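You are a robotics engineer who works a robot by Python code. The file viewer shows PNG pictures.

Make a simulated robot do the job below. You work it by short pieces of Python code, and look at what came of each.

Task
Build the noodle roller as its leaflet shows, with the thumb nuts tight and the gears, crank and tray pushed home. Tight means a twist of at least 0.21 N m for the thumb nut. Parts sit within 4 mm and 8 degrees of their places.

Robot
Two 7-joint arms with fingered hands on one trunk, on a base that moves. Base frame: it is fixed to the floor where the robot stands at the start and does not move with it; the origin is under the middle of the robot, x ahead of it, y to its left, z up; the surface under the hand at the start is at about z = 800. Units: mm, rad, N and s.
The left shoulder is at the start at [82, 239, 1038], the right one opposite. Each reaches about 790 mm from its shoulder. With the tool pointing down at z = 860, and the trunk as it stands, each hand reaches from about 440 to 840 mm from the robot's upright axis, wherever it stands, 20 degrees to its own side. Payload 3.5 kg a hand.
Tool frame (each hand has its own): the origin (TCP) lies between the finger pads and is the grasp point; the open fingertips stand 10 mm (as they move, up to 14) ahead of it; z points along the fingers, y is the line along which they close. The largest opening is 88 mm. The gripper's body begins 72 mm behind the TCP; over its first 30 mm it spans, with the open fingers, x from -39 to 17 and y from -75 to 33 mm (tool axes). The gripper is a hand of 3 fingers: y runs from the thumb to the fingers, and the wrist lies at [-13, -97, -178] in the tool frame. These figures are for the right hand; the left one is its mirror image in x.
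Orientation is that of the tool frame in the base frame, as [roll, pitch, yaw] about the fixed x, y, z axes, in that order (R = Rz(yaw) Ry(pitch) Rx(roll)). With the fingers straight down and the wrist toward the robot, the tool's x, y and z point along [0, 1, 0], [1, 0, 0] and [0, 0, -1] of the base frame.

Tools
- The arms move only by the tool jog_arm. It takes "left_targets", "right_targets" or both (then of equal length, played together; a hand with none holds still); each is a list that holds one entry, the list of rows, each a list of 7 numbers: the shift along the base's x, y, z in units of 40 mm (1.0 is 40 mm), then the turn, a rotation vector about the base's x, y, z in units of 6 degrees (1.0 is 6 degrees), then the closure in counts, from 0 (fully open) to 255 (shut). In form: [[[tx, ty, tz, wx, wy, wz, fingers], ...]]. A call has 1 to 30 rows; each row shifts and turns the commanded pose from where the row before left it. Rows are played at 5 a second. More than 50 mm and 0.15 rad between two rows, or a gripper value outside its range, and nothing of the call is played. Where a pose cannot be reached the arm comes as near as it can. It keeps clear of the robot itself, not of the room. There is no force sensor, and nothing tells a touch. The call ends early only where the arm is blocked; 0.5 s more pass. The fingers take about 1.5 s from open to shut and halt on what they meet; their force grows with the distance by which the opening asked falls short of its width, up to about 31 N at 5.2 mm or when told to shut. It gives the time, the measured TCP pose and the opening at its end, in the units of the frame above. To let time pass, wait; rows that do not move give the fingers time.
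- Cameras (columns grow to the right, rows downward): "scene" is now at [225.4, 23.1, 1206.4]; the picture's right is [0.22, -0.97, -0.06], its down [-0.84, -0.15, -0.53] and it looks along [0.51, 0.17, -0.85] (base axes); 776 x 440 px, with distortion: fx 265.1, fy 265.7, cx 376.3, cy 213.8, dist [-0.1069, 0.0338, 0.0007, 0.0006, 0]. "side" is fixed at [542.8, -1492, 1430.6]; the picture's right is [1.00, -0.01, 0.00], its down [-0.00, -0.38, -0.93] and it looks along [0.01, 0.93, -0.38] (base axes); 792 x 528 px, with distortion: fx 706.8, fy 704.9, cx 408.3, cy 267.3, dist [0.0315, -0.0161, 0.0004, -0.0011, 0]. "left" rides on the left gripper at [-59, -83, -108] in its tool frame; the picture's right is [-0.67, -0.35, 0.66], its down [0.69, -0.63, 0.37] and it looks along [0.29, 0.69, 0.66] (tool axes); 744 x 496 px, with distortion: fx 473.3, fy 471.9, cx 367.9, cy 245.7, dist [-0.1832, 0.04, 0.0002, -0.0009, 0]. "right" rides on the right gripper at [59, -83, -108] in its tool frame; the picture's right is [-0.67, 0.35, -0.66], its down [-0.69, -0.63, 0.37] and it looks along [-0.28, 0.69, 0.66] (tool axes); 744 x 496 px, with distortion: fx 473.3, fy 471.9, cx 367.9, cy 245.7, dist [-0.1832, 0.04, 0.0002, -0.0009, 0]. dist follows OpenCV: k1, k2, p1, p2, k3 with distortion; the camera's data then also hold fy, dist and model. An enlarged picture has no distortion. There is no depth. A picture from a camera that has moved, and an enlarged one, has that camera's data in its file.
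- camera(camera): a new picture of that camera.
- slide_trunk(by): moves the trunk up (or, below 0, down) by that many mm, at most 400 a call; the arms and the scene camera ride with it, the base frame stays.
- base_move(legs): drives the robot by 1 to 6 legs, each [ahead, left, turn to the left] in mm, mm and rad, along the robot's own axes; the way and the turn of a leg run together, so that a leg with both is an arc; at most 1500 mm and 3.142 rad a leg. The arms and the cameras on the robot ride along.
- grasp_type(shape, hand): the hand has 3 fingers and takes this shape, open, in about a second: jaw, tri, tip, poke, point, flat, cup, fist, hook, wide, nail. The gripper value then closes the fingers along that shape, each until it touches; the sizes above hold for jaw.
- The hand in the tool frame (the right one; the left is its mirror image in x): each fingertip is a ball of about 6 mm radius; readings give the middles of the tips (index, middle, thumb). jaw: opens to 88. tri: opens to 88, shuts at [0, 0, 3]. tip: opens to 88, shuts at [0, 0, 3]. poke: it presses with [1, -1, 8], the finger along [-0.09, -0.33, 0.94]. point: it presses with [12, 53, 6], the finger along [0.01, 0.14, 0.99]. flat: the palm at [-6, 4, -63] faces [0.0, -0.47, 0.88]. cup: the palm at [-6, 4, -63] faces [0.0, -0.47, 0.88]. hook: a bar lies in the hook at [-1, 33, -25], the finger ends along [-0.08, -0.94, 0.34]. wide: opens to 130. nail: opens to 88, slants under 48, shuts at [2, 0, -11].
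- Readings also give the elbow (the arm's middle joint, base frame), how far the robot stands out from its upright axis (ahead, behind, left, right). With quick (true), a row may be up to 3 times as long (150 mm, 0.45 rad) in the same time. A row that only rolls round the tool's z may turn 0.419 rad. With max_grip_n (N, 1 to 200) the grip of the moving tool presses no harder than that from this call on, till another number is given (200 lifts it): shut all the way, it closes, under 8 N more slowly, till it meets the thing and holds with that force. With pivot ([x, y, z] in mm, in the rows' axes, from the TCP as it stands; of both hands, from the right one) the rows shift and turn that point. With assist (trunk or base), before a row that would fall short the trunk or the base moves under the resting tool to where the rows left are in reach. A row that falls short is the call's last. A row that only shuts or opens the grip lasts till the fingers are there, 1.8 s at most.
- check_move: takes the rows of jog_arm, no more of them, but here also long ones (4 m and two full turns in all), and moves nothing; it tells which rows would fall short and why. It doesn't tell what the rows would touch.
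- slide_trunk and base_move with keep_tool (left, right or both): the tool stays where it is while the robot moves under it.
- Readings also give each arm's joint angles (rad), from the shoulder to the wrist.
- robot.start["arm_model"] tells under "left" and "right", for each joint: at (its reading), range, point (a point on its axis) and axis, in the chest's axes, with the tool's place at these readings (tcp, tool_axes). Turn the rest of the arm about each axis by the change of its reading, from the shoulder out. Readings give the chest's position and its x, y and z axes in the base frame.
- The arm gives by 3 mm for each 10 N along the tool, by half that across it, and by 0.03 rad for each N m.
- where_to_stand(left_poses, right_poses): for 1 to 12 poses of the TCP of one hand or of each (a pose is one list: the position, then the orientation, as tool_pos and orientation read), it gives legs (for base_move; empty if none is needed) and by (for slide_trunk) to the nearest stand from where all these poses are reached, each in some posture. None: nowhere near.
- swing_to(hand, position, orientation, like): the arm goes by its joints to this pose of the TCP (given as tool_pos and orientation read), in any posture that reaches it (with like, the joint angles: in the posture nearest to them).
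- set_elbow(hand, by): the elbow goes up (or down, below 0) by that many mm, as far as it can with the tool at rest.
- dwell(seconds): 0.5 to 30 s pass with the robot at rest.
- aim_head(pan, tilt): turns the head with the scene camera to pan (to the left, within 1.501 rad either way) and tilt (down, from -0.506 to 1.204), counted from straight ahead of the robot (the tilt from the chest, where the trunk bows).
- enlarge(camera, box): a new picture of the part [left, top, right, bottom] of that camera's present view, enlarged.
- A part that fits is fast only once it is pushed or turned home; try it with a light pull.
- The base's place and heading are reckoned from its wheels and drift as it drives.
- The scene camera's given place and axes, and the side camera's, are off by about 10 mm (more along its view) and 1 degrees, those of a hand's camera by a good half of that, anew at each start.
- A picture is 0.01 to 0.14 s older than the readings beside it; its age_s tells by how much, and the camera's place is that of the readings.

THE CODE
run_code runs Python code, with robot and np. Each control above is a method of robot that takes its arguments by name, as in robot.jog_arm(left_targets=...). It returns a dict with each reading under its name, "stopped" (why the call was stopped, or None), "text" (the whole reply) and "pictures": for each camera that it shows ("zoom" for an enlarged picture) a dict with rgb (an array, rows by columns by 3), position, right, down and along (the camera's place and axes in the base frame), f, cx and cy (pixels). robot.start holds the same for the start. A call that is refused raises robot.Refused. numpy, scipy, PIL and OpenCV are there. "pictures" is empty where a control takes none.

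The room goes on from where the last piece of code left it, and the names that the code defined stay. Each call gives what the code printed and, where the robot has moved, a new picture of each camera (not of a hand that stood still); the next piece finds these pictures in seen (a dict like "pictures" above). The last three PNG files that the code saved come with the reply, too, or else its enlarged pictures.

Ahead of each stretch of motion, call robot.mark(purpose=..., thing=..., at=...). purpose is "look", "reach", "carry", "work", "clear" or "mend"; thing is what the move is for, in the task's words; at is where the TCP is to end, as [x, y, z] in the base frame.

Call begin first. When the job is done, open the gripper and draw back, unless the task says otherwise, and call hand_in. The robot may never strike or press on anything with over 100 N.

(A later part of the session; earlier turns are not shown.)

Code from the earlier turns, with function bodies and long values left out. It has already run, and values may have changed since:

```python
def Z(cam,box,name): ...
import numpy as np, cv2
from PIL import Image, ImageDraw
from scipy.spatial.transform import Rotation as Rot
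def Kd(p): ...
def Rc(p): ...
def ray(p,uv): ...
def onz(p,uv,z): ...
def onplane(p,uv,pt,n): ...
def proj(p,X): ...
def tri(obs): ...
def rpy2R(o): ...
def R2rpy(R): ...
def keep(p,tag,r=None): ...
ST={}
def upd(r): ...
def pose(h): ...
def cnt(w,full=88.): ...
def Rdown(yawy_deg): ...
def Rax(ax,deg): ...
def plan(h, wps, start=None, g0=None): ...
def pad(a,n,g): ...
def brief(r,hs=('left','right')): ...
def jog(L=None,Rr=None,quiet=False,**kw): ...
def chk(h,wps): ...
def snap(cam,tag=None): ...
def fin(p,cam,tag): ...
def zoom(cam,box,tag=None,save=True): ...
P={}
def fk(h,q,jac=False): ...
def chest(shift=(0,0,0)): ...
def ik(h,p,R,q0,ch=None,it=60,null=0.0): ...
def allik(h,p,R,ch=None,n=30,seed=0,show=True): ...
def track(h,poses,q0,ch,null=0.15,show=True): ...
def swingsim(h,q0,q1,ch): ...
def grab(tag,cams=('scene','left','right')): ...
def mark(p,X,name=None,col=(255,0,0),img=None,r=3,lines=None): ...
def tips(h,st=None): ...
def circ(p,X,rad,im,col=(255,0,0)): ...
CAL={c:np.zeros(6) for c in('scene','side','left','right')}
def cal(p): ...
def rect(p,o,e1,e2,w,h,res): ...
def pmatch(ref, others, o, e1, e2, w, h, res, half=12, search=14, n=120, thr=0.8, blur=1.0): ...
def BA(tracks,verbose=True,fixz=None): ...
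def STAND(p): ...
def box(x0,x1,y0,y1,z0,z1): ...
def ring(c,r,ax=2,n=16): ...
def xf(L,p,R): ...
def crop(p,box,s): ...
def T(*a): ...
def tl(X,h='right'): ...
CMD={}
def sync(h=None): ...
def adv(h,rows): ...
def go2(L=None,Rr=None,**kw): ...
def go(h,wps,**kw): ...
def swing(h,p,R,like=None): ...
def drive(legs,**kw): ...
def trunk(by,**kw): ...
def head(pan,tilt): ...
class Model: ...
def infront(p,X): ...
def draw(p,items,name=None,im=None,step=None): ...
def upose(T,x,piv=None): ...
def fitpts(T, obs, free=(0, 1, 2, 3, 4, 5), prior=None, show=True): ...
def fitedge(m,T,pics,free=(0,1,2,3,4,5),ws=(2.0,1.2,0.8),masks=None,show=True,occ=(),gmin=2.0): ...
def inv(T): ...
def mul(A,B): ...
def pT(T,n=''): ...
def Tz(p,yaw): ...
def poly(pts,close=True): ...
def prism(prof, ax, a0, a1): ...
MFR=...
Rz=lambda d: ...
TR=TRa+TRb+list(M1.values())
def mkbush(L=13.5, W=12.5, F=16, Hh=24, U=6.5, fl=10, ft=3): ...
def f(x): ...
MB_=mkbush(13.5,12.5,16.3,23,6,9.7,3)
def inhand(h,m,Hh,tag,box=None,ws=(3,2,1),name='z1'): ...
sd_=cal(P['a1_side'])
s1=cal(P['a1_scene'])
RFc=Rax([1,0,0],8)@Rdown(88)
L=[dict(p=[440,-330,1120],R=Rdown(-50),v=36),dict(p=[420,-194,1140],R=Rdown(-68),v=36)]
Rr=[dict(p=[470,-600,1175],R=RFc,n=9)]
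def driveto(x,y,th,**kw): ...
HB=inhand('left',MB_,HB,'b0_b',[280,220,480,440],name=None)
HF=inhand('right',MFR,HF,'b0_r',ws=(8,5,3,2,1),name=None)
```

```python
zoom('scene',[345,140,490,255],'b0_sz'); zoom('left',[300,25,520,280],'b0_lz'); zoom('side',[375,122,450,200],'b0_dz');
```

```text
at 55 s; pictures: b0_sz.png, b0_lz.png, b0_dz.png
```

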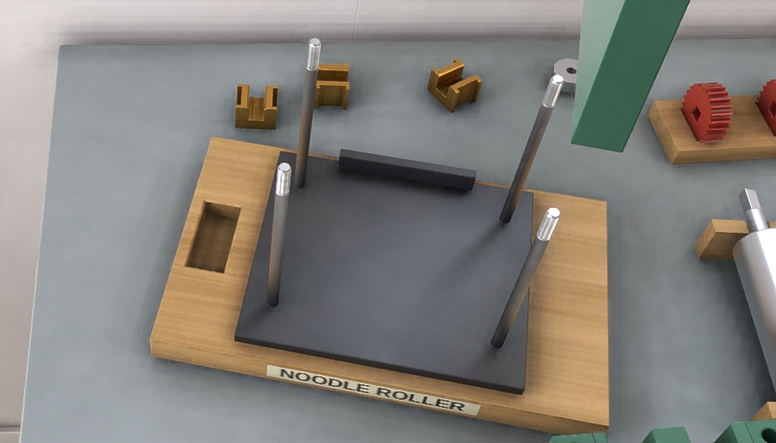

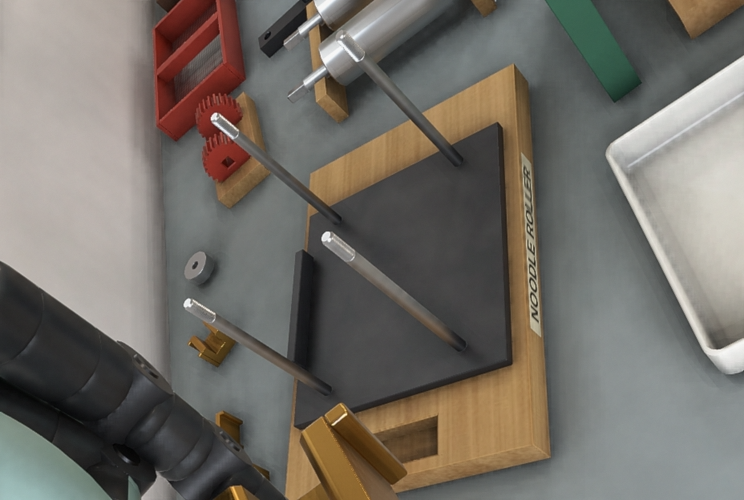

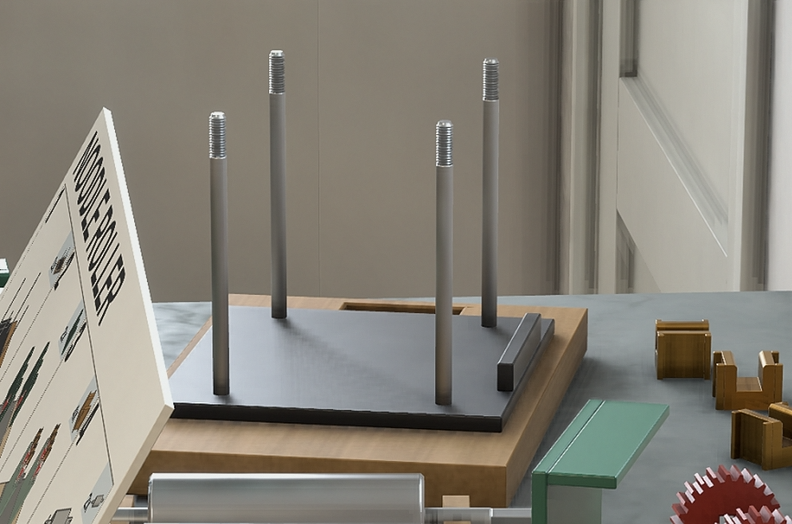

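```python
M2={'FLt':T('b0_sz',(285,166),'b0_lz',(327,236),'b0_dz',(276,52)),
'BLt':T('b0_sz',(315,41),'b0_lz',(188,303),'b0_dz',(490,60)),
'FRt':T('b0_sz',(553.5,211),'b0_lz',(342,37),'b0_dz',(217,114)),
'BRt':T('b0_sz',(557,78),'b0_lz',(215,117),'b0_dz',(444,122)),
'FLb':T('b0_sz',(273,302),'b0_lz',(461,346),'b0_dz',(279,316)),
'BLb':T('b0_sz',(301,184),'b0_lz',(327,390),'b0_dz',(489,325)),
'FRb':T('b0_sz',(498,345),'b0_lz',(459,162),'b0_dz',(222,393)),
'BRb':T('b0_sz',(505,220),'b0_lz',(337,220),'b0_dz',(443,403)),
'plFL':T('b0_sz',(235,336),'b0_lz',(508,360)),'plFR':T('b0_sz',(525,388),'b0_lz',(498,122)),
'plBR':T('b0_sz',(533,193),'b0_dz',(502,417)),'plBL':T('b0_sz',(280,151),'b0_dz',(554,319)),
'wFL':T('b0_sz',(150,339),'b0_lz',(533,446),'b0_dz',(229,294)),'wBR':T('b0_sz',(607,201),'b0_lz',(310,172),'b0_dz',(507,468)),
'wBL':T('b0_sz',(211,138),'b0_dz',(588,308)),'wFLb':T('b0_sz',(152,356),'b0_lz',(551,457)),'wFR':T('b0_sz',(609,428),'b0_lz',(514,64)),
'sFL':T('b0_sz',(184,266),'b0_lz',(438,455),'b0_dz',(343,303)),'sFR':T('b0_sz',(224,272),'b0_lz',(439,414)),
'sBL':T('b0_sz',(204,200),'b0_dz',(463,307)),'stopR':T('b0_sz',(475,179),'b0_lz',(303,249),'b0_dz',(499,364))}
TR3=TR+list(M2.values())
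C_,X,n=BA(TR3); XX=dict(zip(M2,X[len(TR):]))
print(n[-sum(len(t) for t in M2.values()):].round(1))
c=np.mean([XX[k] for k in('FLb','BLb','FRb','BRb')],0); ex=XX['BLt']-XX['FLt']+XX['BRt']-XX['FRt']; ey=XX['BLt']+XX['FLt']-XX['BRt']-XX['FRt']
print(c,np.degrees(np.arctan2(ex[1],ex[0])),np.degrees(np.arctan2(ey[1],ey[0]))-90)
Tt=Tz(c,np.degrees(np.arctan2(ey[1],ey[0]))-90)
for k in XX: print(k,((XX[k]-c)@Tt[1]).round(1))
```

```text
scene [-7.7 -4.7  0.2] [-0.51  0.7  -0.42] +- [0.6 1.3 1.1] [0.07 0.08 0.07]
side [ 2.8 -6.2  3.4] [-0.13 -0.29 -0.07] +- [4.4 2.4 2.7] [0.09 0.19 0.11]
left [ 4.7  3.1 -3.6] [-0.24  0.17  0.51] +- [1.3 1.1 1.1] [0.11 0.1  0.08]
right [ -2.5  -6.6 -12. ] [ 0.46 -0.22  0.28] +- [1.3 0.8 1. ] [0.07 0.07 0.07]
stands [1, 0, 3] [[-0.0, -0.0, -0.0], [-1.7495, 1.1545, 0.0032], [-0.0051, 6.7533, -0.0123]]
views [('a1_left', 66, 0.2, 0.5), ('s0_scene', 63, 0.2, 0.4), ('a2_right', 68, 0.2, 1.4), ('a3_right', 69, 0.2, 1.5), ('a4_right', 53, 0.1, 1.1), ('a6_right', 44, 0.2, 1.2), ('a7_right', 31, 0.2, 0.8), ('a3_zl', 122, 0.2, 0.6), ('s0_right', 10, 0.3, 0.9), ('sc1', 23, 0.2, 0.3), ('a5_right', 39, 0.2, 0.7), ('sc2', 85, 0.1, 0.5), ('z4', 83, 0.1, 0.9), ('sd_mill', 45, 0.2, 0.0), ('a1_right', 24, 0.1, 1.2), ('a9_left', 15, 0.1, 0.7), ('a8_left', 41, 0.1, 0.6), ('b0_sz', 21, 0.7, 1.1), ('b0_lz', 17, 0.5, 0.8)]
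[0.8 0.5 0.3 0.7 0.5 1.  1.4 1.3 0.4 0.7 0.3 0.6 0.2 0.3 0.2 0.3 0.4 0.2 1.2 0.3 0.9 0.8 1.2 0.3 0.2 0.2 0.6 0.7 0.5 0.3 0.3 0.2 0.7 0.5 0.5 1.  1.2 0.5 1.2
 0.8 0.3 0.3 0.6 0.7 0.5 0.3 0.6 1.1 1.  0.3 0.2 1.  0.5 0.5]
[551.872 786.199 833.374] -9.680929871264258 -9.942033245908505
FLt [-54.1  74.6 134.5]
BLt [ 53.5  75.2 134.2]
FRt [-54.  -74.  134.3]
BRt [ 53.5 -73.7 134.5]
FLb [-53.9  75.   -0. ]
BLb [54.  74.6  0.1]
FRb [-53.8 -75.1  -0.1]
BRb [ 53.7 -74.5   0.1]
plFL [-85.1  94.3  -1.9]
plFR [-84.1 -94.1  -0.3]
plBR [ 84.4 -92.9  -0.6]
plBL [84.1 95.7 -1. ]
wFL [-94.9 150.3  -9.1]
wBR [  95.2 -149.5   -8.4]
wBL [ 94.3 151.5  -9.1]
wFLb [-95.5 149.5 -30.6]
wFR [ -95.  -149.5   -9.1]
sFL [-32.3 141.8  -8.7]
sFR [-32.1 113.5  -8.2]
sBL [ 30.5 142.1  -8.6]
stopR [ 76.4 -48.6  13.1]
at 55 s; pictures: none, as the robot has not moved
```

```python
CAL.update(C_)
RODS=[(sx*54,sy*74.8) for sx in(-1,1) for sy in(1,-1)]
MA_=Model([(-84.5,84.5,-94.5,94.5,-8.5,0),(-95,95,-150,150,-30.5,-8.5),(76,84.5,-48.6,48.6,0,13)],
  box(-84.5,84.5,-94.5,94.5,-8.5,0)+box(-95,95,-150,150,-30.5,-8.5)+poly([(-31.5,113.5,-8.5),(31.5,113.5,-8.5),(31.5,142,-8.5),(-31.5,142,-8.5)])+sum([ring([x,y,134.4],2.9,n=8) for x,y in RODS],[]),
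  [(2,(x,y,0),4,0,133.5) for x,y in RODS])
mp={'FLt':(-54,74.8,134.4),'BLt':(54,74.8,134.4),'FRt':(-54,-74.8,134.4),'BRt':(54,-74.8,134.4),'FLb':(-54,74.8,0),'BLb':(54,74.8,0),'FRb':(-54,-74.8,0),'BRb':(54,-74.8,0),'wFL':(-95,150,-8.5),'wBR':(95,-150,-8.5),'wFR':(-95,-150,-8.5)}
A=fitpts(Tz([545,790,830],-9),[(p,uv,mp[k]) for k in mp for p,uv,_ in M2[k] if p['cam']!='side'],free=(0,1,2,5)); pT(A)
A=fitedge(MA_,A,[P['b0_sz'],P['b0_lz']],free=(0,1,2,5)); pT(A)
draw(P['b0_sz'],[(MA_,A)],'z1'); draw(P['b0_lz'],[(MA_,A)],'z2')
def at(x,y,z,yaw=0): return mul(A,Tz([x,y,z],yaw))
Tg=mul(at(0,74.8,134.4+14),inv(HF)); pT(Tg)
r=chk('right',[dict(p=Tg[0]+[0,0,40],R=Tg[1]),dict(p=Tg[0]),dict(d=[0,0,-150])])
```

```text
pt residual mm [1.3 1.  1.  0.6 1.6 2.  1.4 0.5 0.8 1.1 1.2 0.3 1.3 1.  0.1 0.4 0.6 1.7 1.5 1.  0.3 0.9]
 [542.8 785.6 832.7] rpy deg [ 0.   0.  -9.2]
  edges: ['b0_sz n880 in0.58', 'b0_lz n934 in0.81']
 [542.2 786.2 833.1] rpy deg [ 0.   0.  -9.1]
 [ 553.9  854.3 1060.2] rpy deg [ 171.1    0.8 -176.7]
right 5 rows: every row is in reach
right fingertips at the last pose, as now bent (base frame): [[550.0, 877.0, 909.0], [563.0, 874.0, 909.0], [552.0, 850.0, 909.0]]
at 55 s; pictures: scene, side, z1.png, z2.png
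```

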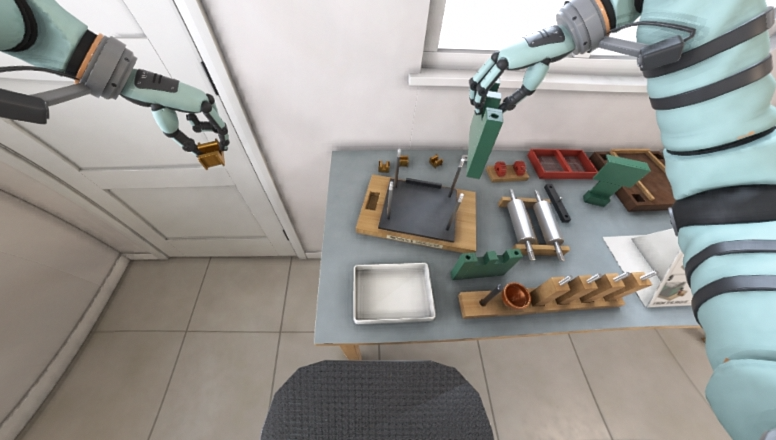

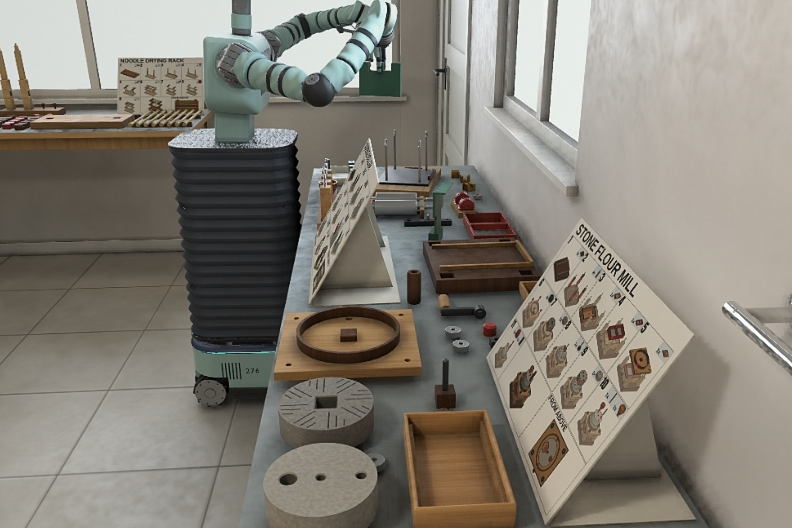

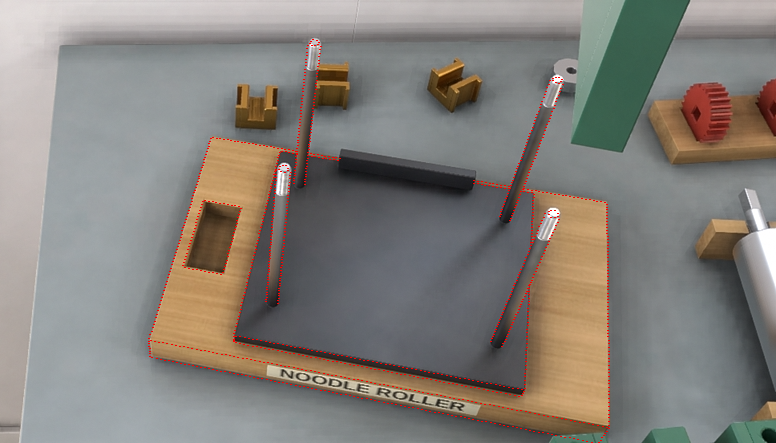

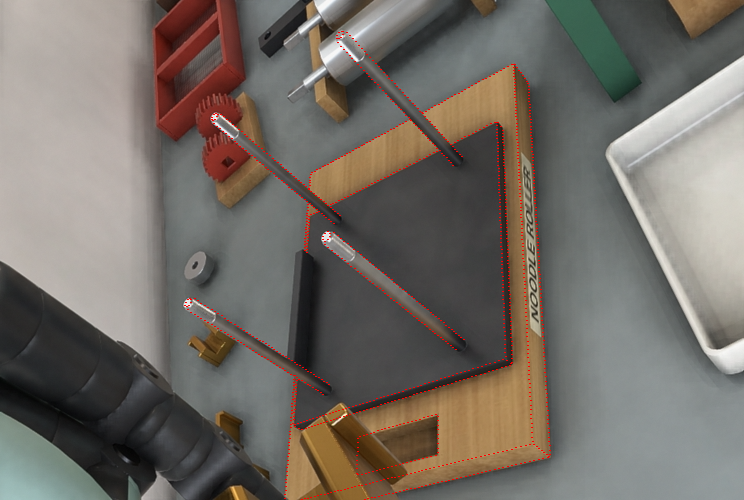

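```python
robot.mark(purpose='carry',thing='side frame',at=[554,854,912])
go('right',[dict(p=Tg[0]+[0,0,35],R=Tg[1],v=35),dict(p=Tg[0],v=16)])
def reloc(p,items,ws=(2.5,1.5,1.0),occ=(),show=True):
    # shift the camera so that the static model (first item; its pose is taken as true) lines up
    m,T0=items; q=cal(p); T1=fitedge(m,T0,[p],ws=ws,occ=occ,show=show); D=mul(T0,inv(T1))
    q=dict(q); q['position']=D[0]+D[1]@q['position']; q['right'],q['down'],q['along']=(D[1]@Rc(cal(p))).T; q['fixed']=True
    if show: print('   reloc',p['tag'],'shift at object',(T1[0]-T0[0]).round(1),'rot',np.degrees(Rot.from_matrix(D[1]).as_rotvec()).round(2))
    return q
_cal=cal
def cal(p): return p if p.get('fixed') else _cal(p)
HF=inhand('right',MFR,HF,'b1_r',ws=(8,5,3,2,1),name=None); TF=mul(pose('right'),HF)
zs=zoom('scene',[345,105,490,255],'b1_sz',False); zl=zoom('left',[170,25,520,280],'b1_lz',False); zd=zoom('side',[370,90,450,190],'b1_dz',False)
qs=reloc(zs,(MA_,A),occ=[(MFR,TF)]); ql_=reloc(zl,(MA_,A),occ=[(MFR,TF)])
TF2=fitedge(MFR,TF,[qs,ql_],ws=(4,2,1)); 
def holes(TF,y0): 
    Q=mul(inv(A),TF); pT(Q,'frame in A'); print('  bottom holes minus rod tops',[(Q[0]+Q[1]@[s*54,0,0]-[s*54,y0,134.4]).round(1) for s in(-1,1)])
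holes(TF,74.8); holes(TF2,74.8)
draw(qs,[(MA_,A),(MFR,TF2)],'z1'); draw(ql_,[(MA_,A),(MFR,TF2)],'z2'); draw(P['b1_r'],[(MA_,A),(MFR,TF2)],'z3');
```

```text
right p [ 553.8  856.2 1058.7] y [-0.058  0.987  0.152] z [ 0.     0.152 -0.988] w 19.4 q [ 1.19  0.44 -0.38  1.2   2.07 -1.9  -0.25] elb [ 344.  597. 1109.]
t 57.7 base [-8.0, 870.9, 0.056] chest [-8.8, 872.6, 1195.8]
   right meas-cmd [-0.1  1.9 -1.5] [-0.17  0.31 -0.  ]
  edges: ['b1_r n315 in0.83']
t=57.7 in hand [-0.9 -6.2 77.6] rpy deg [ 171.     0.5 -170. ]
   world [555.1 862.  981.1] rpy deg [-0.3  0.5 -6.7]
   tips in part [[-7.9, 14.1, 77.6], [5.4, 13.2, 77.1], [-0.6, -12.8, 77.8]]
  edges: ['b1_sz n650 in0.80']
   reloc b1_sz shift at object [ 1.5 -0.1 -0.2] rot [-0.05  0.02 -0.04]
  edges: ['b1_lz n838 in0.82']
   reloc b1_lz shift at object [ 1.3 -0.  -1.3] rot [0.03 0.08 0.08]
  edges: ['b1_sz n238 in0.66', 'b1_lz n333 in0.70']
frame in A [  0.8  76.8 148. ] rpy deg [-0.3  0.5  2.4]
  bottom holes minus rod tops [array([ 0.8, -0.2, 14.1]), array([ 0.8,  4.3, 13.2])]
frame in A [ -2.   76.1 149.3] rpy deg [-0.9  0.4  2.2]
  bottom holes minus rod tops [array([-2. , -0.8, 15.3]), array([-2.1,  3.5, 14.5])]
at 58 s; pictures: scene, right, side, z1.png, z2.png, z3.png
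```

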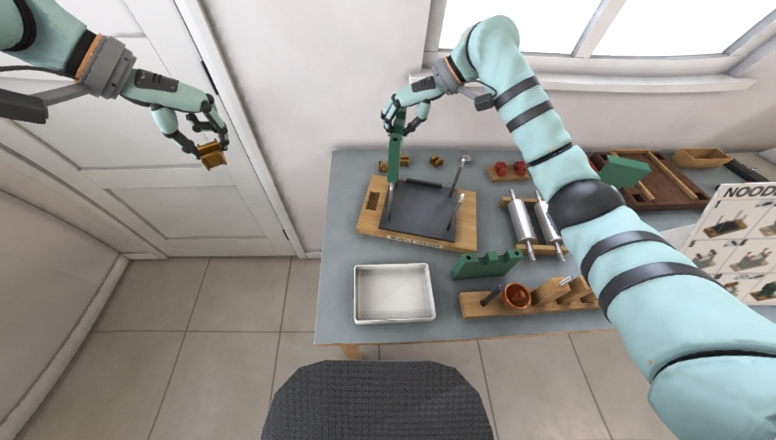

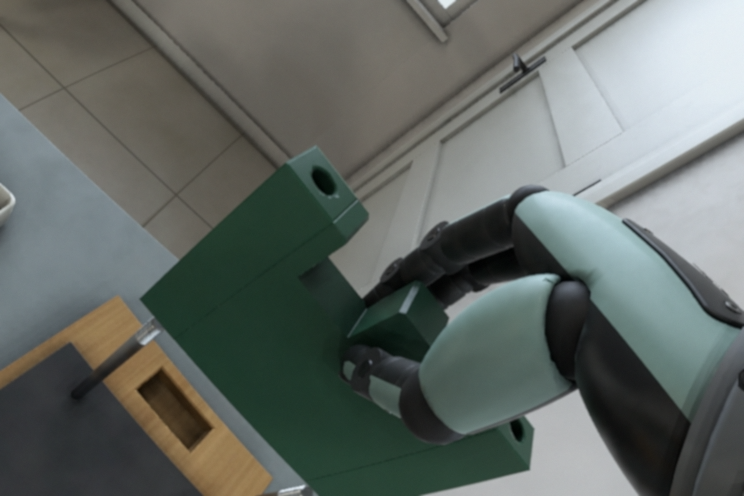

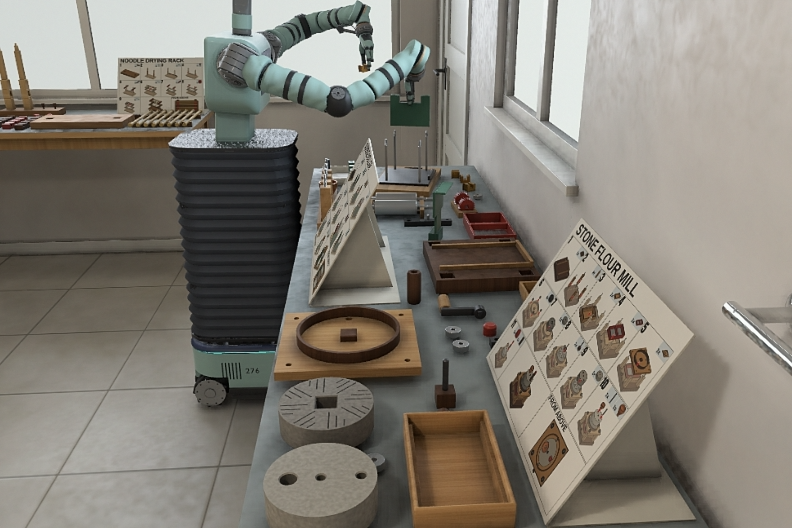

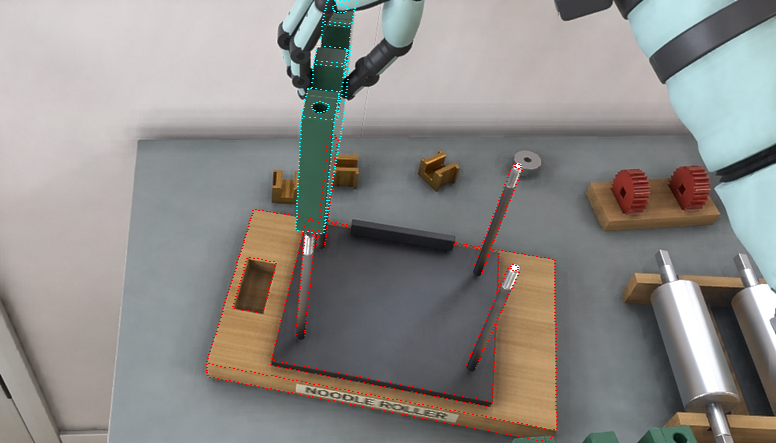

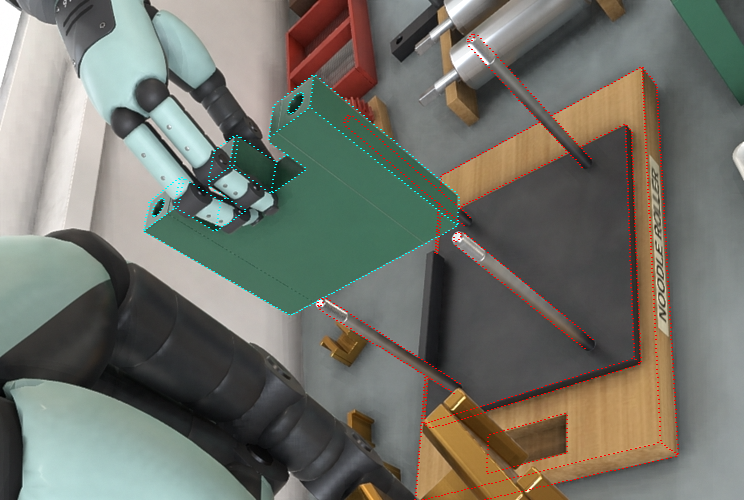

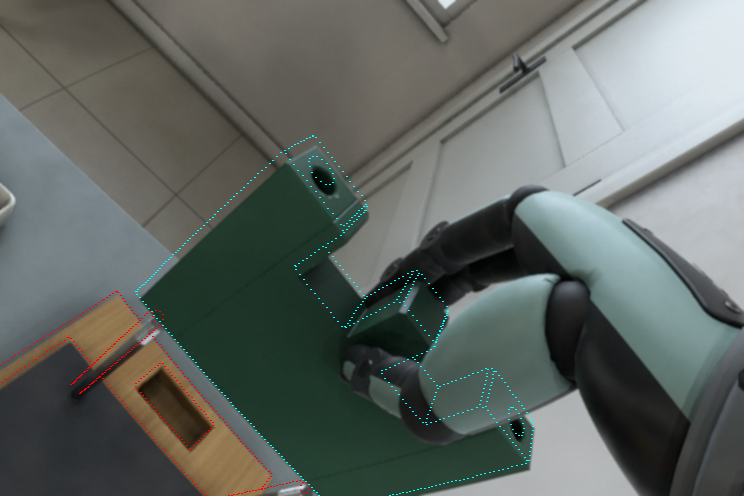

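```python
def tgt(h,Tc,Tt): return mul(mul(Tt,inv(Tc)),CMD[h])
def wpT(T,**k): return dict(p=T[0],R=T[1],**k)
go('right',[wpT(tgt('right',TF2,at(0,74.8,134.4+3.5)),v=6)])
def measF(tag,TFg,y0,sbox=[345,105,490,255],lbox=[170,25,520,280],static=None):
    static=static or MA_
    zs=zoom('scene',sbox,tag+'_sz',False); qs=reloc(zs,(static,A),occ=[(MFR,TFg)]); pics=[qs]
    if lbox: zl=zoom('left',lbox,tag+'_lz',False); pics.append(reloc(zl,(static,A),occ=[(MFR,TFg)]))
    TF2=fitedge(MFR,TFg,pics,ws=(4,2,1)); holes(TF2,y0)
    for i,q in enumerate(pics): draw(q,[(static,A),(MFR,TF2)],'z%d'%(i+1))
    return TF2
TF2=measF('b2',at(0,74.8,134.4+3.5),74.8); print(ST['right_fingertips'])
zoom('left',[300,115,420,200],'z3');
```

```text
right p [ 554.4  852.6 1047.9] y [-0.019  0.986  0.167] z [ 0.023  0.167 -0.986] w 19.4 q [ 1.14  0.44 -0.36  1.24  2.01 -1.84 -0.25] elb [ 339.  590. 1094.]
t 58.5 base [-8.0, 870.9, 0.056] chest [-8.9, 872.3, 1195.8]
   right meas-cmd [-0.2  1.1 -0.8] [-0.13 -0.1  -0.2 ]
  edges: ['b2_sz n626 in0.80']
   reloc b2_sz shift at object [ 1.4 -0.1 -0.2] rot [-0.04  0.04 -0.04]
  edges: ['b2_lz n804 in0.82']
   reloc b2_lz shift at object [ 1.5 -0.4 -1.6] rot [0.1  0.16 0.08]
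  edges: ['b2_sz n245 in0.67', 'b2_lz n330 in0.74']
frame in A [  0.3  74.5 138.6] rpy deg [0.1 0.1 0. ]
  bottom holes minus rod tops [array([ 0.3, -0.3,  4.3]), array([ 0.3, -0.2,  4.2])]
[[3.0, 20.0, 3.0], [-9.9, 17.7, 3.4], [0.5, -6.4, -1.2]]
at 59 s; pictures: scene, right, side, z1.png, z2.png, z3.png
```

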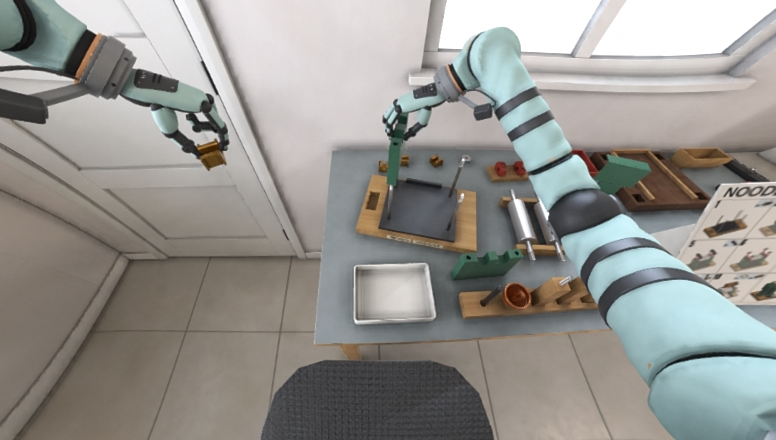

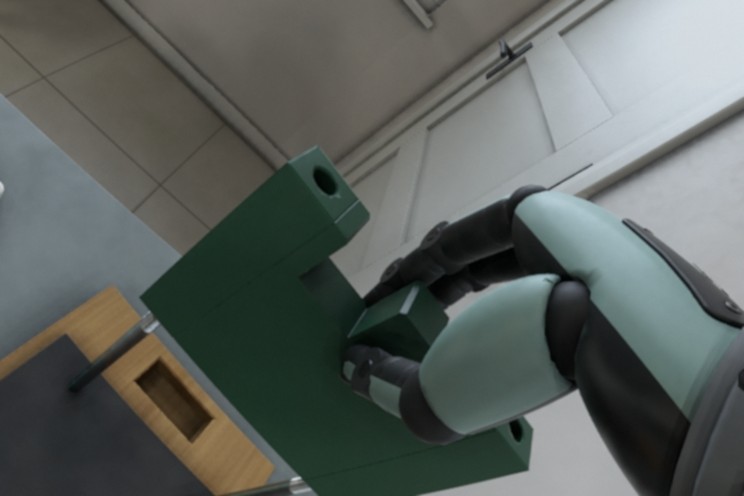

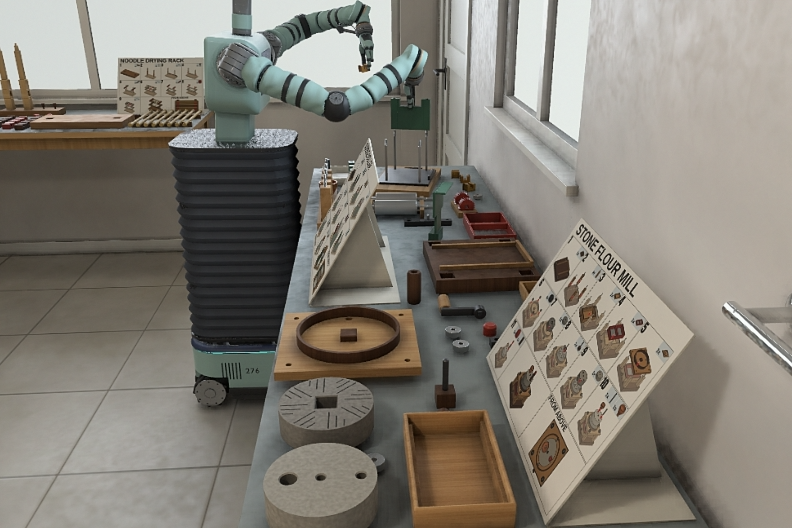

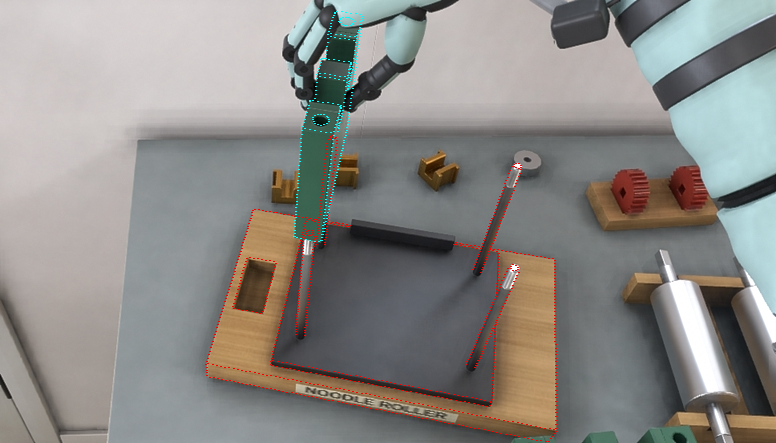

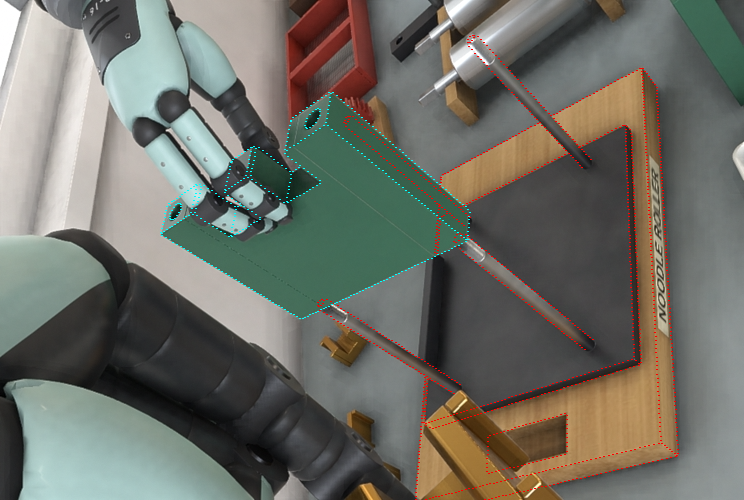

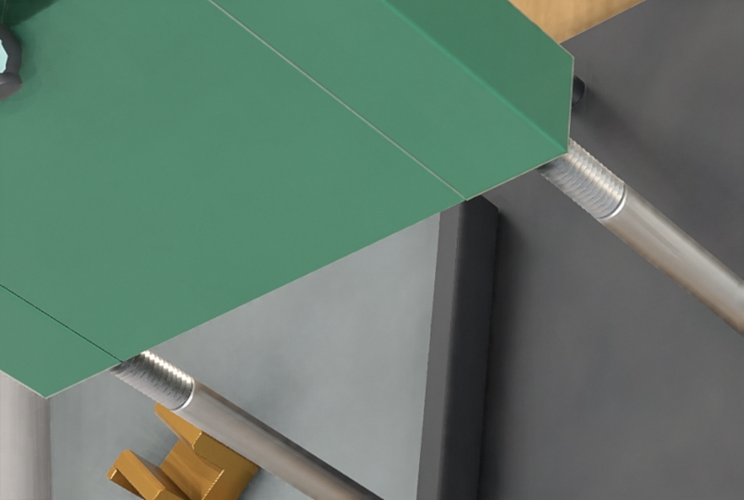

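```python
go('right',[wpT(tgt('right',TF2,at(0,74.8,134.4-12)),v=3.5)])
TF2=measF('b3',at(0,74.8,134.4-12),74.8); print(ST['right_fingertips'])
```

```text
right p [ 554.5  853.2 1031.8] y [-0.019  0.986  0.166] z [ 0.021  0.166 -0.986] w 19.4 q [ 1.12  0.43 -0.36  1.24  1.98 -1.82 -0.28] elb [ 333.  592. 1081.]
t 59.9 base [-8.0, 870.9, 0.056] chest [-8.9, 872.6, 1195.8]
   right meas-cmd [ 0.2  1.3 -0.7] [-0.05  0.06 -0.13]
  edges: ['b3_sz n613 in0.79']
   reloc b3_sz shift at object [ 1.5 -0.  -0.3] rot [-0.03  0.04 -0.03]
  edges: ['b3_lz n796 in0.78']
   reloc b3_lz shift at object [ 1.5 -0.1 -1.6] rot [0.08 0.15 0.08]
  edges: ['b3_sz n233 in0.67', 'b3_lz n331 in0.73']
frame in A [  0.3  75.2 122.1] rpy deg [-0.  -0.1  0.1]
  bottom holes minus rod tops [array([  0.3,   0.3, -12.4]), array([  0.3,   0.4, -12.2])]
[[3.0, 20.0, 3.0], [-9.9, 17.7, 3.4], [0.5, -6.4, -1.2]]
at 60 s; pictures: scene, right, side, z1.png, z2.png
```

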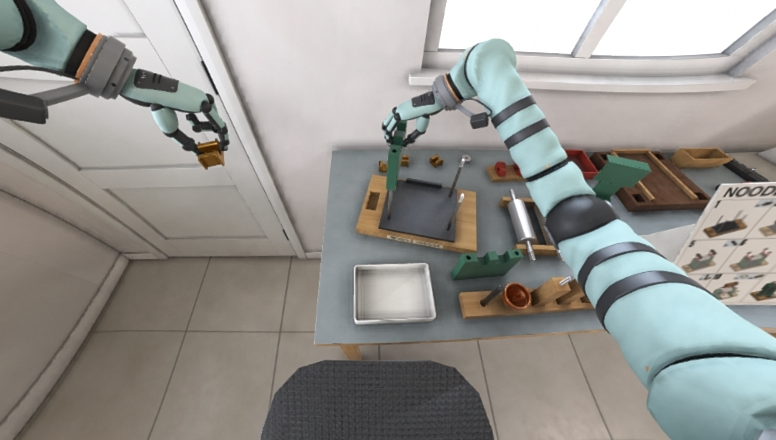

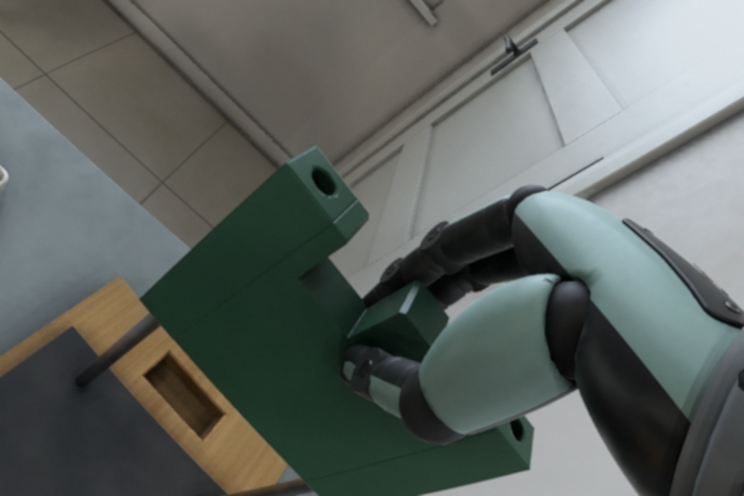

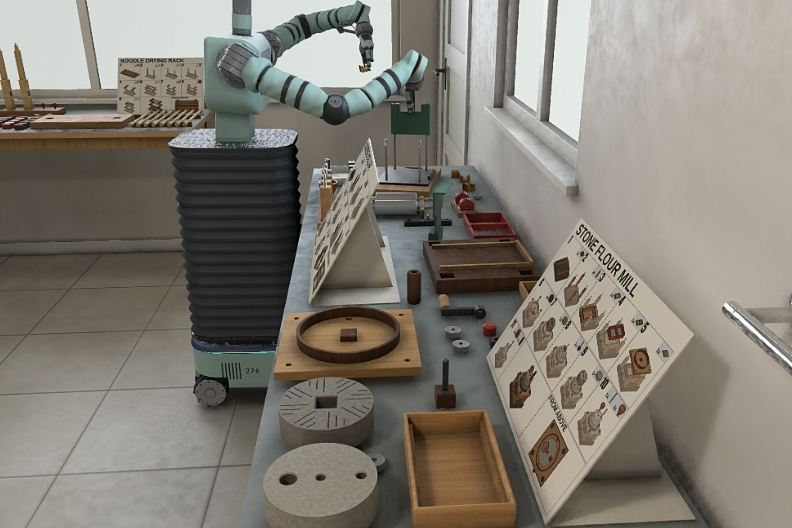

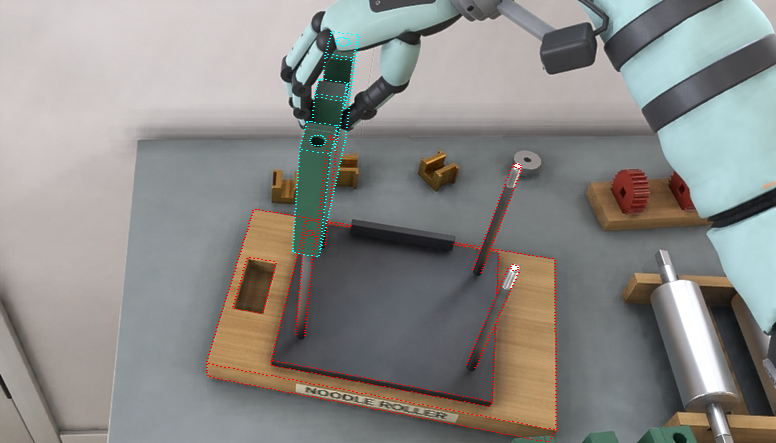

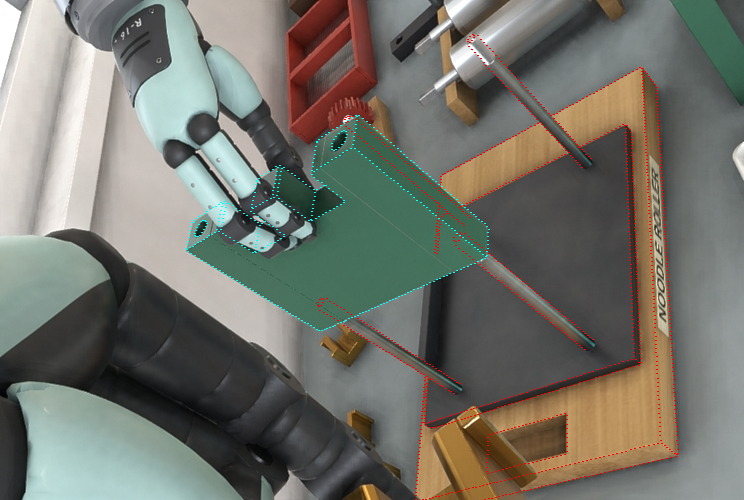

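```python
Tq=tgt('right',TF2,at(0,74.8,0.3))
go('right',[dict(p=Tq[0]+[0,0,12],R=Tq[1],v=16),dict(p=Tq[0],v=5)])
TF2=measF('b4',at(0,74.8,0.3),74.8,lbox=[230,60,520,280]); print(ST['right_fingertips'])
```

```text
right p [554.2 853.7 909.8] y [-0.019  0.986  0.166] z [ 0.021  0.166 -0.986] w 19.4 q [ 0.95  0.33 -0.37  1.12  1.8  -1.66 -0.58] elb [ 301.  602. 1028.]
t 62.2 base [-8.0, 870.9, 0.056] chest [-9.0, 872.6, 1195.8]
   right meas-cmd [ 0.1  2.1 -0.9] [-0.08 -0.02 -0.05]
  edges: ['b4_sz n580 in0.77']
   reloc b4_sz shift at object [ 1.6 -0.1 -0.4] rot [-0.08  0.02 -0.06]
  edges: ['b4_lz n877 in0.75']
   reloc b4_lz shift at object [ 1.4 -0.1 -1.3] rot [-0.05  0.02  0.06]
  edges: ['b4_sz n196 in0.64', 'b4_lz n353 in0.76']
frame in A [-0.7 75.1  0.7] rpy deg [-0.1 -0.1  0.7]
  bottom holes minus rod tops [array([  -0.7,   -0.3, -133.9]), array([  -0.7,    1. , -133.6])]
[[3.7, 21.2, 3.2], [-9.9, 17.7, 3.4], [0.5, -6.4, -1.2]]
at 62 s; pictures: scene, right, side, z1.png, z2.png
```

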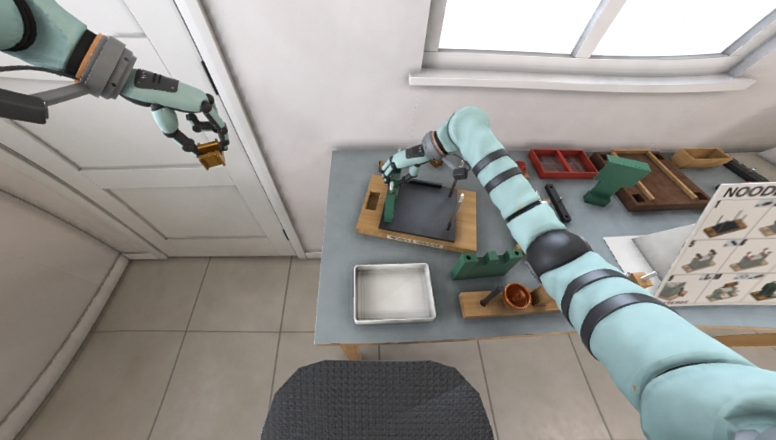

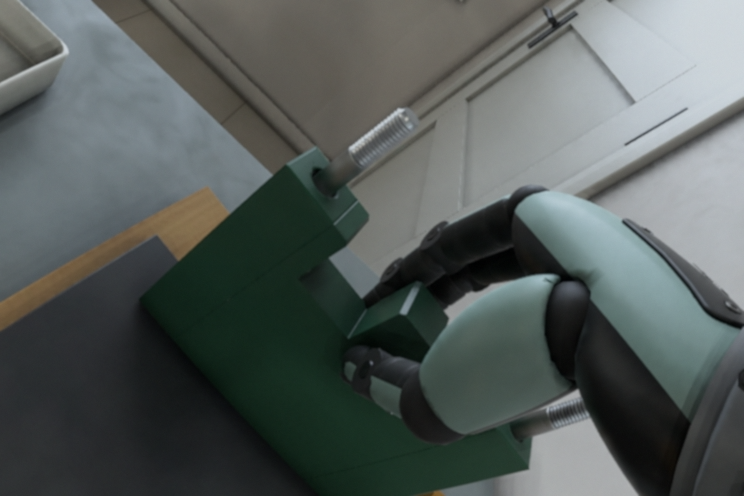

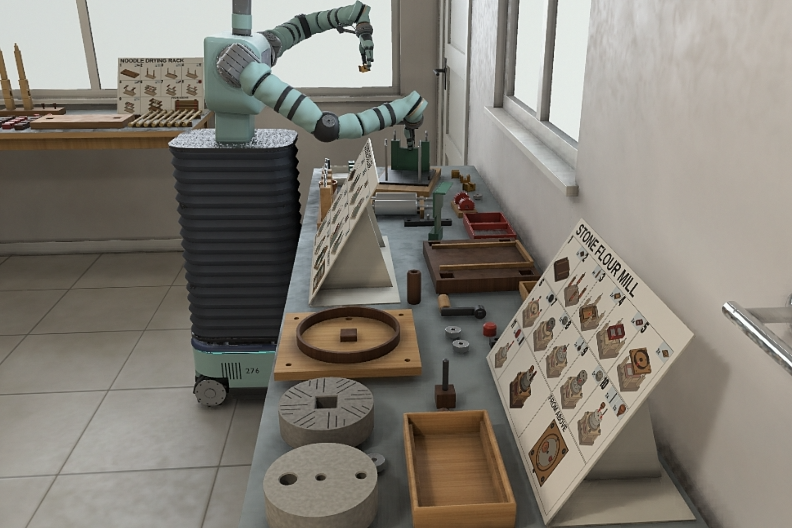

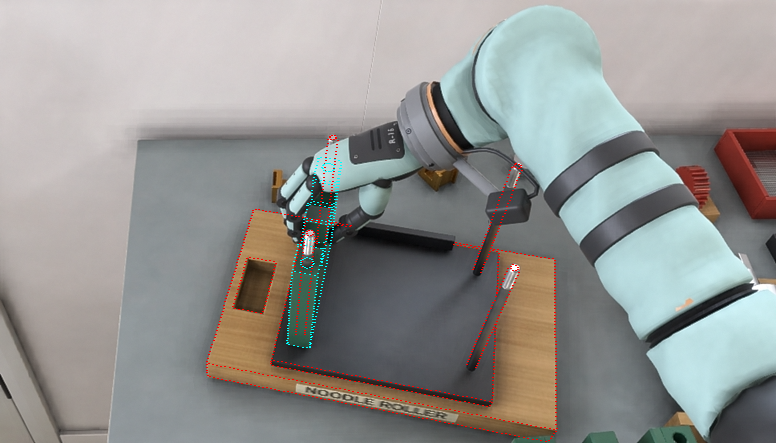

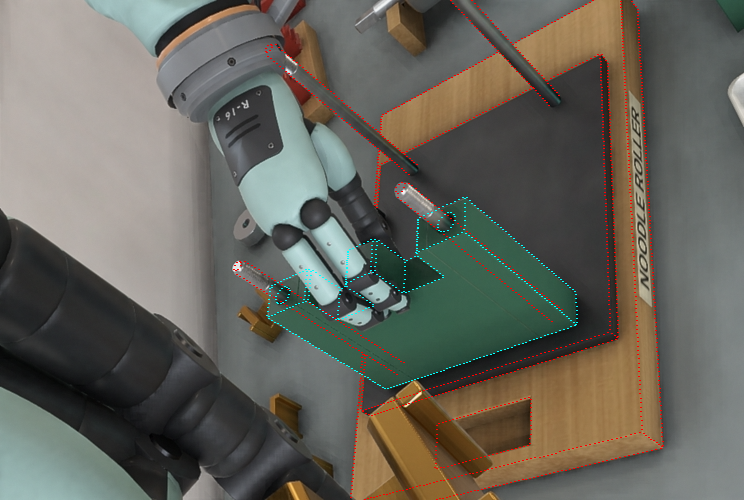

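```python
zoom('scene',[440,235,545,325],'b4_f'); zoom('left',[470,0,620,100],'b4_fl')
s=cal(P['b0_scene'])
print(onz(s,(467,257),903),onz(s,(513,254),903))
```

```text
[368.163 706.516 903.   ] [379.632 606.433 903.   ]
at 62 s; pictures: b4_f.png, b4_fl.png
```

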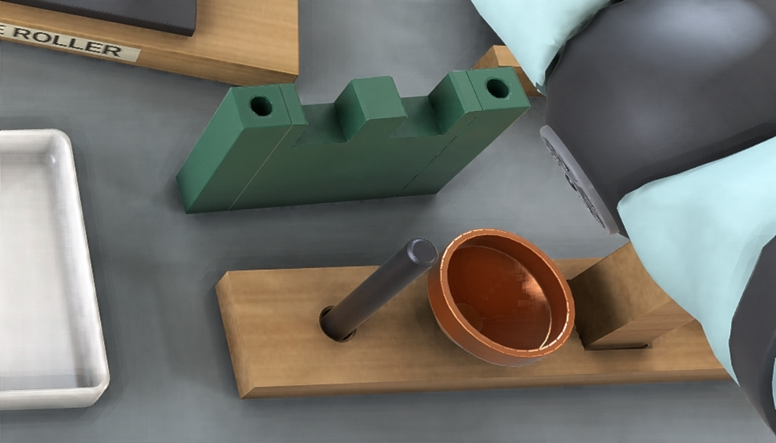

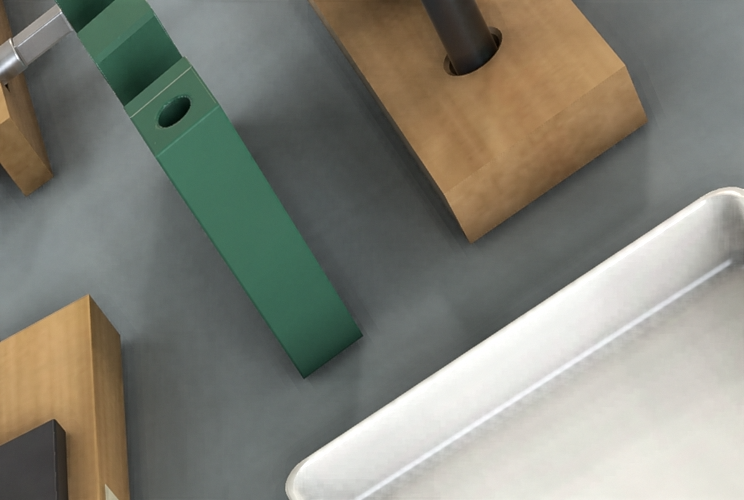

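```python
s,l=P['b4_f'],P['b4_fl']
T0=fitpts(Tz([375,655,802],-83),[(s,(261,106),(-54.3,0,101)),(s,(497,88),(54.3,0,101)),(s,(187,213),(-65,-10,0)),(s,(438,193),(65,-10,0)),(l,(174,111),(-54.3,0,101)),(l,(305,378),(-65,10,0)),(l,(363,336),(-65,-10,0))],free=(0,1,2,5))
TL=fitedge(MFR,T0,[s,l],free=(0,1,2,5)); pT(TL); draw(s,[(MFR,TL)],'z1')
print('spindle top',onz(cal(s),(421,252),925),onz(cal(s),(338,324),822),'funnel',onz(cal(s),(500,290),870))
ch=chest(); yaw0=np.degrees(R2rpy(TL[1])[2])+90; pG=TL[0]+[0,0,68]
for yy in(yaw0,yaw0+180):
  for tilt in(0,20,-20):
    R=Rdown(yy); R=Rax(R[:,1],tilt)@R; print('yaw',round(yy),'tilt',tilt,R[:,2]); allik('right',pG,R,ch,n=16)
```

```text
pt residual mm [0.8 0.8 1.9 1.7 1.1 0.9 0.5]
  edges: ['b4_f n391 in0.74', 'b4_fl n283 in0.80']
 [376.6 650.4 799.6] rpy deg [  0.    0.  -81.8]
spindle top [297.257 660.37  925.   ] [300.448 655.444 822.   ] funnel [303.558 603.219 870.   ]
yaw 8 tilt 0 [ 0.  0. -1.]
   q [ 0.03  0.58 -0.21  2.34  0.87 -1.77  1.01] marg 0.18 elbow [ 63. 473. 937.]
   q [ 0.54  1.28 -0.96  2.37  0.78 -1.36  1.67] marg 0.15 elbow [ 168.  369. 1110.]
yaw 8 tilt 20 [-0.049  0.339 -0.94 ]
   q [-0.06  0.67 -0.07  2.24  1.15 -1.41  0.89] marg 0.27 elbow [ 40. 446. 955.]
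   q [ 0.5   1.46 -1.    2.27  0.67 -0.7   1.62] marg 0.24 elbow [ 144.  350. 1153.]
   q [ 0.23  1.33 -0.65  2.26 -2.72  0.83 -2.19] marg 0.14 elbow [ 114.  352. 1107.]
   q [ 1.61  1.39 -2.34  2.27  2.73  0.62 -0.83] marg 0.13 elbow [ 237.  398. 1258.]
   q [ 1.72 -0.38  2.5   2.26  0.23 -2.06 -1.09] marg 0.02 elbow [ 294.  825. 1152.]
yaw 8 tilt -20 [ 0.049 -0.339 -0.94 ]
   q [ 0.01  0.2  -0.25  2.33  0.39 -1.97  0.68] marg 0.18 elbow [ 48. 582. 895.]
   q [ 0.59  1.05 -1.02  2.36  0.87 -2.    1.76] marg 0.15 elbow [ 198.  408. 1057.]
   q [ 0.85  1.13 -1.32  2.37  2.8   1.92 -2.45] marg 0.07 elbow [ 234.  409. 1107.]
yaw 188 tilt 0 [ 0.  0. -1.]
   q [ 1.42  0.97 -1.72  1.64 -1.69  1.8   0.17] marg 0.84 elbow [ 319.  482. 1192.]
   q [ 1.26  0.98 -1.49  1.64  2.55 -1.98 -1.7 ] marg 0.31 elbow [ 307.  470. 1159.]
yaw 188 tilt 20 [ 0.049 -0.339 -0.94 ]
   q [ 1.53  0.79 -1.89  1.61 -1.79  1.9   0.4 ] marg 0.68 elbow [ 346.  536. 1201.]
yaw 188 tilt -20 [-0.049  0.339 -0.94 ]
   q [ 1.27  1.09 -1.57  1.6  -1.54  1.76 -0.16] marg 0.92 elbow [ 292.  446. 1175.]
   q [ 1.02  1.05 -1.2   1.59  2.64 -2.03 -1.98] marg 0.22 elbow [ 272.  437. 1126.]
   q [ 1.74 -0.3   2.32  1.58  0.55  2.1  -1.86] marg 0.10 elbow [ 310.  808. 1169.]
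at 62 s; pictures: z1.png
```

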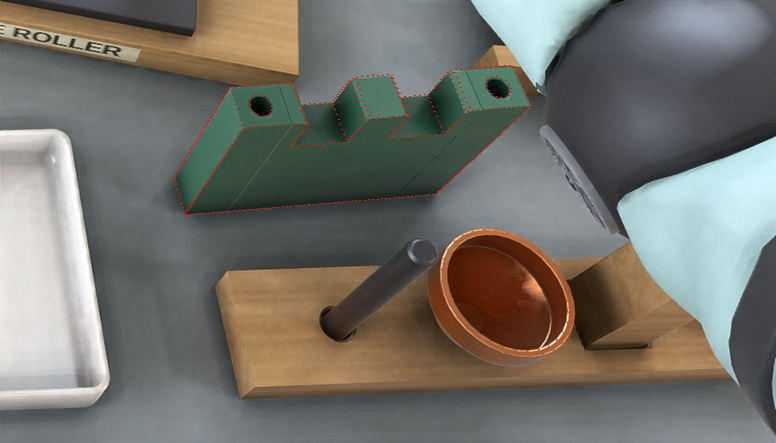

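```python
RG=Rdown(yaw0+180); pG=TL[0]+[0,0,68]+RG[:,0]*1.5
p0=CMD['right'][0]
wp=[dict(g=cnt(46),gnow=True),dict(p=p0+[0,0,100],v=25),dict(p=[450,740,1015],R=Rdown(140),g=cnt(42),v=35,w=0.145),dict(p=pG+[0,0,110],R=RG,v=35,w=0.145),dict(p=pG+[0,0,55],v=25)]
r=chk('right',wp+[dict(p=pG),dict(p=pG+[0,0,190]),dict(p=at(0,-74.8,220)[0],R=Rdown(81)),dict(p=at(0,-74.8,68)[0])])
if 'every row' in r['text']:
    robot.mark(purpose='clear',thing='first side frame',at=[554,852,1010])
    go('right',wp[:2])
    robot.mark(purpose='reach',thing='second side frame',at=[float(x) for x in pG])
    go('right',wp[2:])
    a=snap('right','b5_r'); TL2=fitedge(MFR,TL,[a],ws=(5,3,2,1),free=(0,1,2,5)); pT(TL2); circ(cal(a),tips('right'),6,draw(a,[(MFR,TL2)])).save('z1.png')
```

```text
right 19 rows: right hand would fall short: row 7, 8, 12, 13, 14, 15, 16, 17 (row 7: joint 5 at its end (1 is at the shoulder); short by 41.0 mm and 0.279 rad; another posture of the arm reaches the last pose; with assist the robot looks for a place from which the rows are in reach)
right fingertips at the last pose, as now bent (base frame): [[531.0, 733.0, 898.0], [543.0, 728.0, 898.0], [529.0, 706.0, 902.0]]
at 62 s; pictures: scene, side
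```

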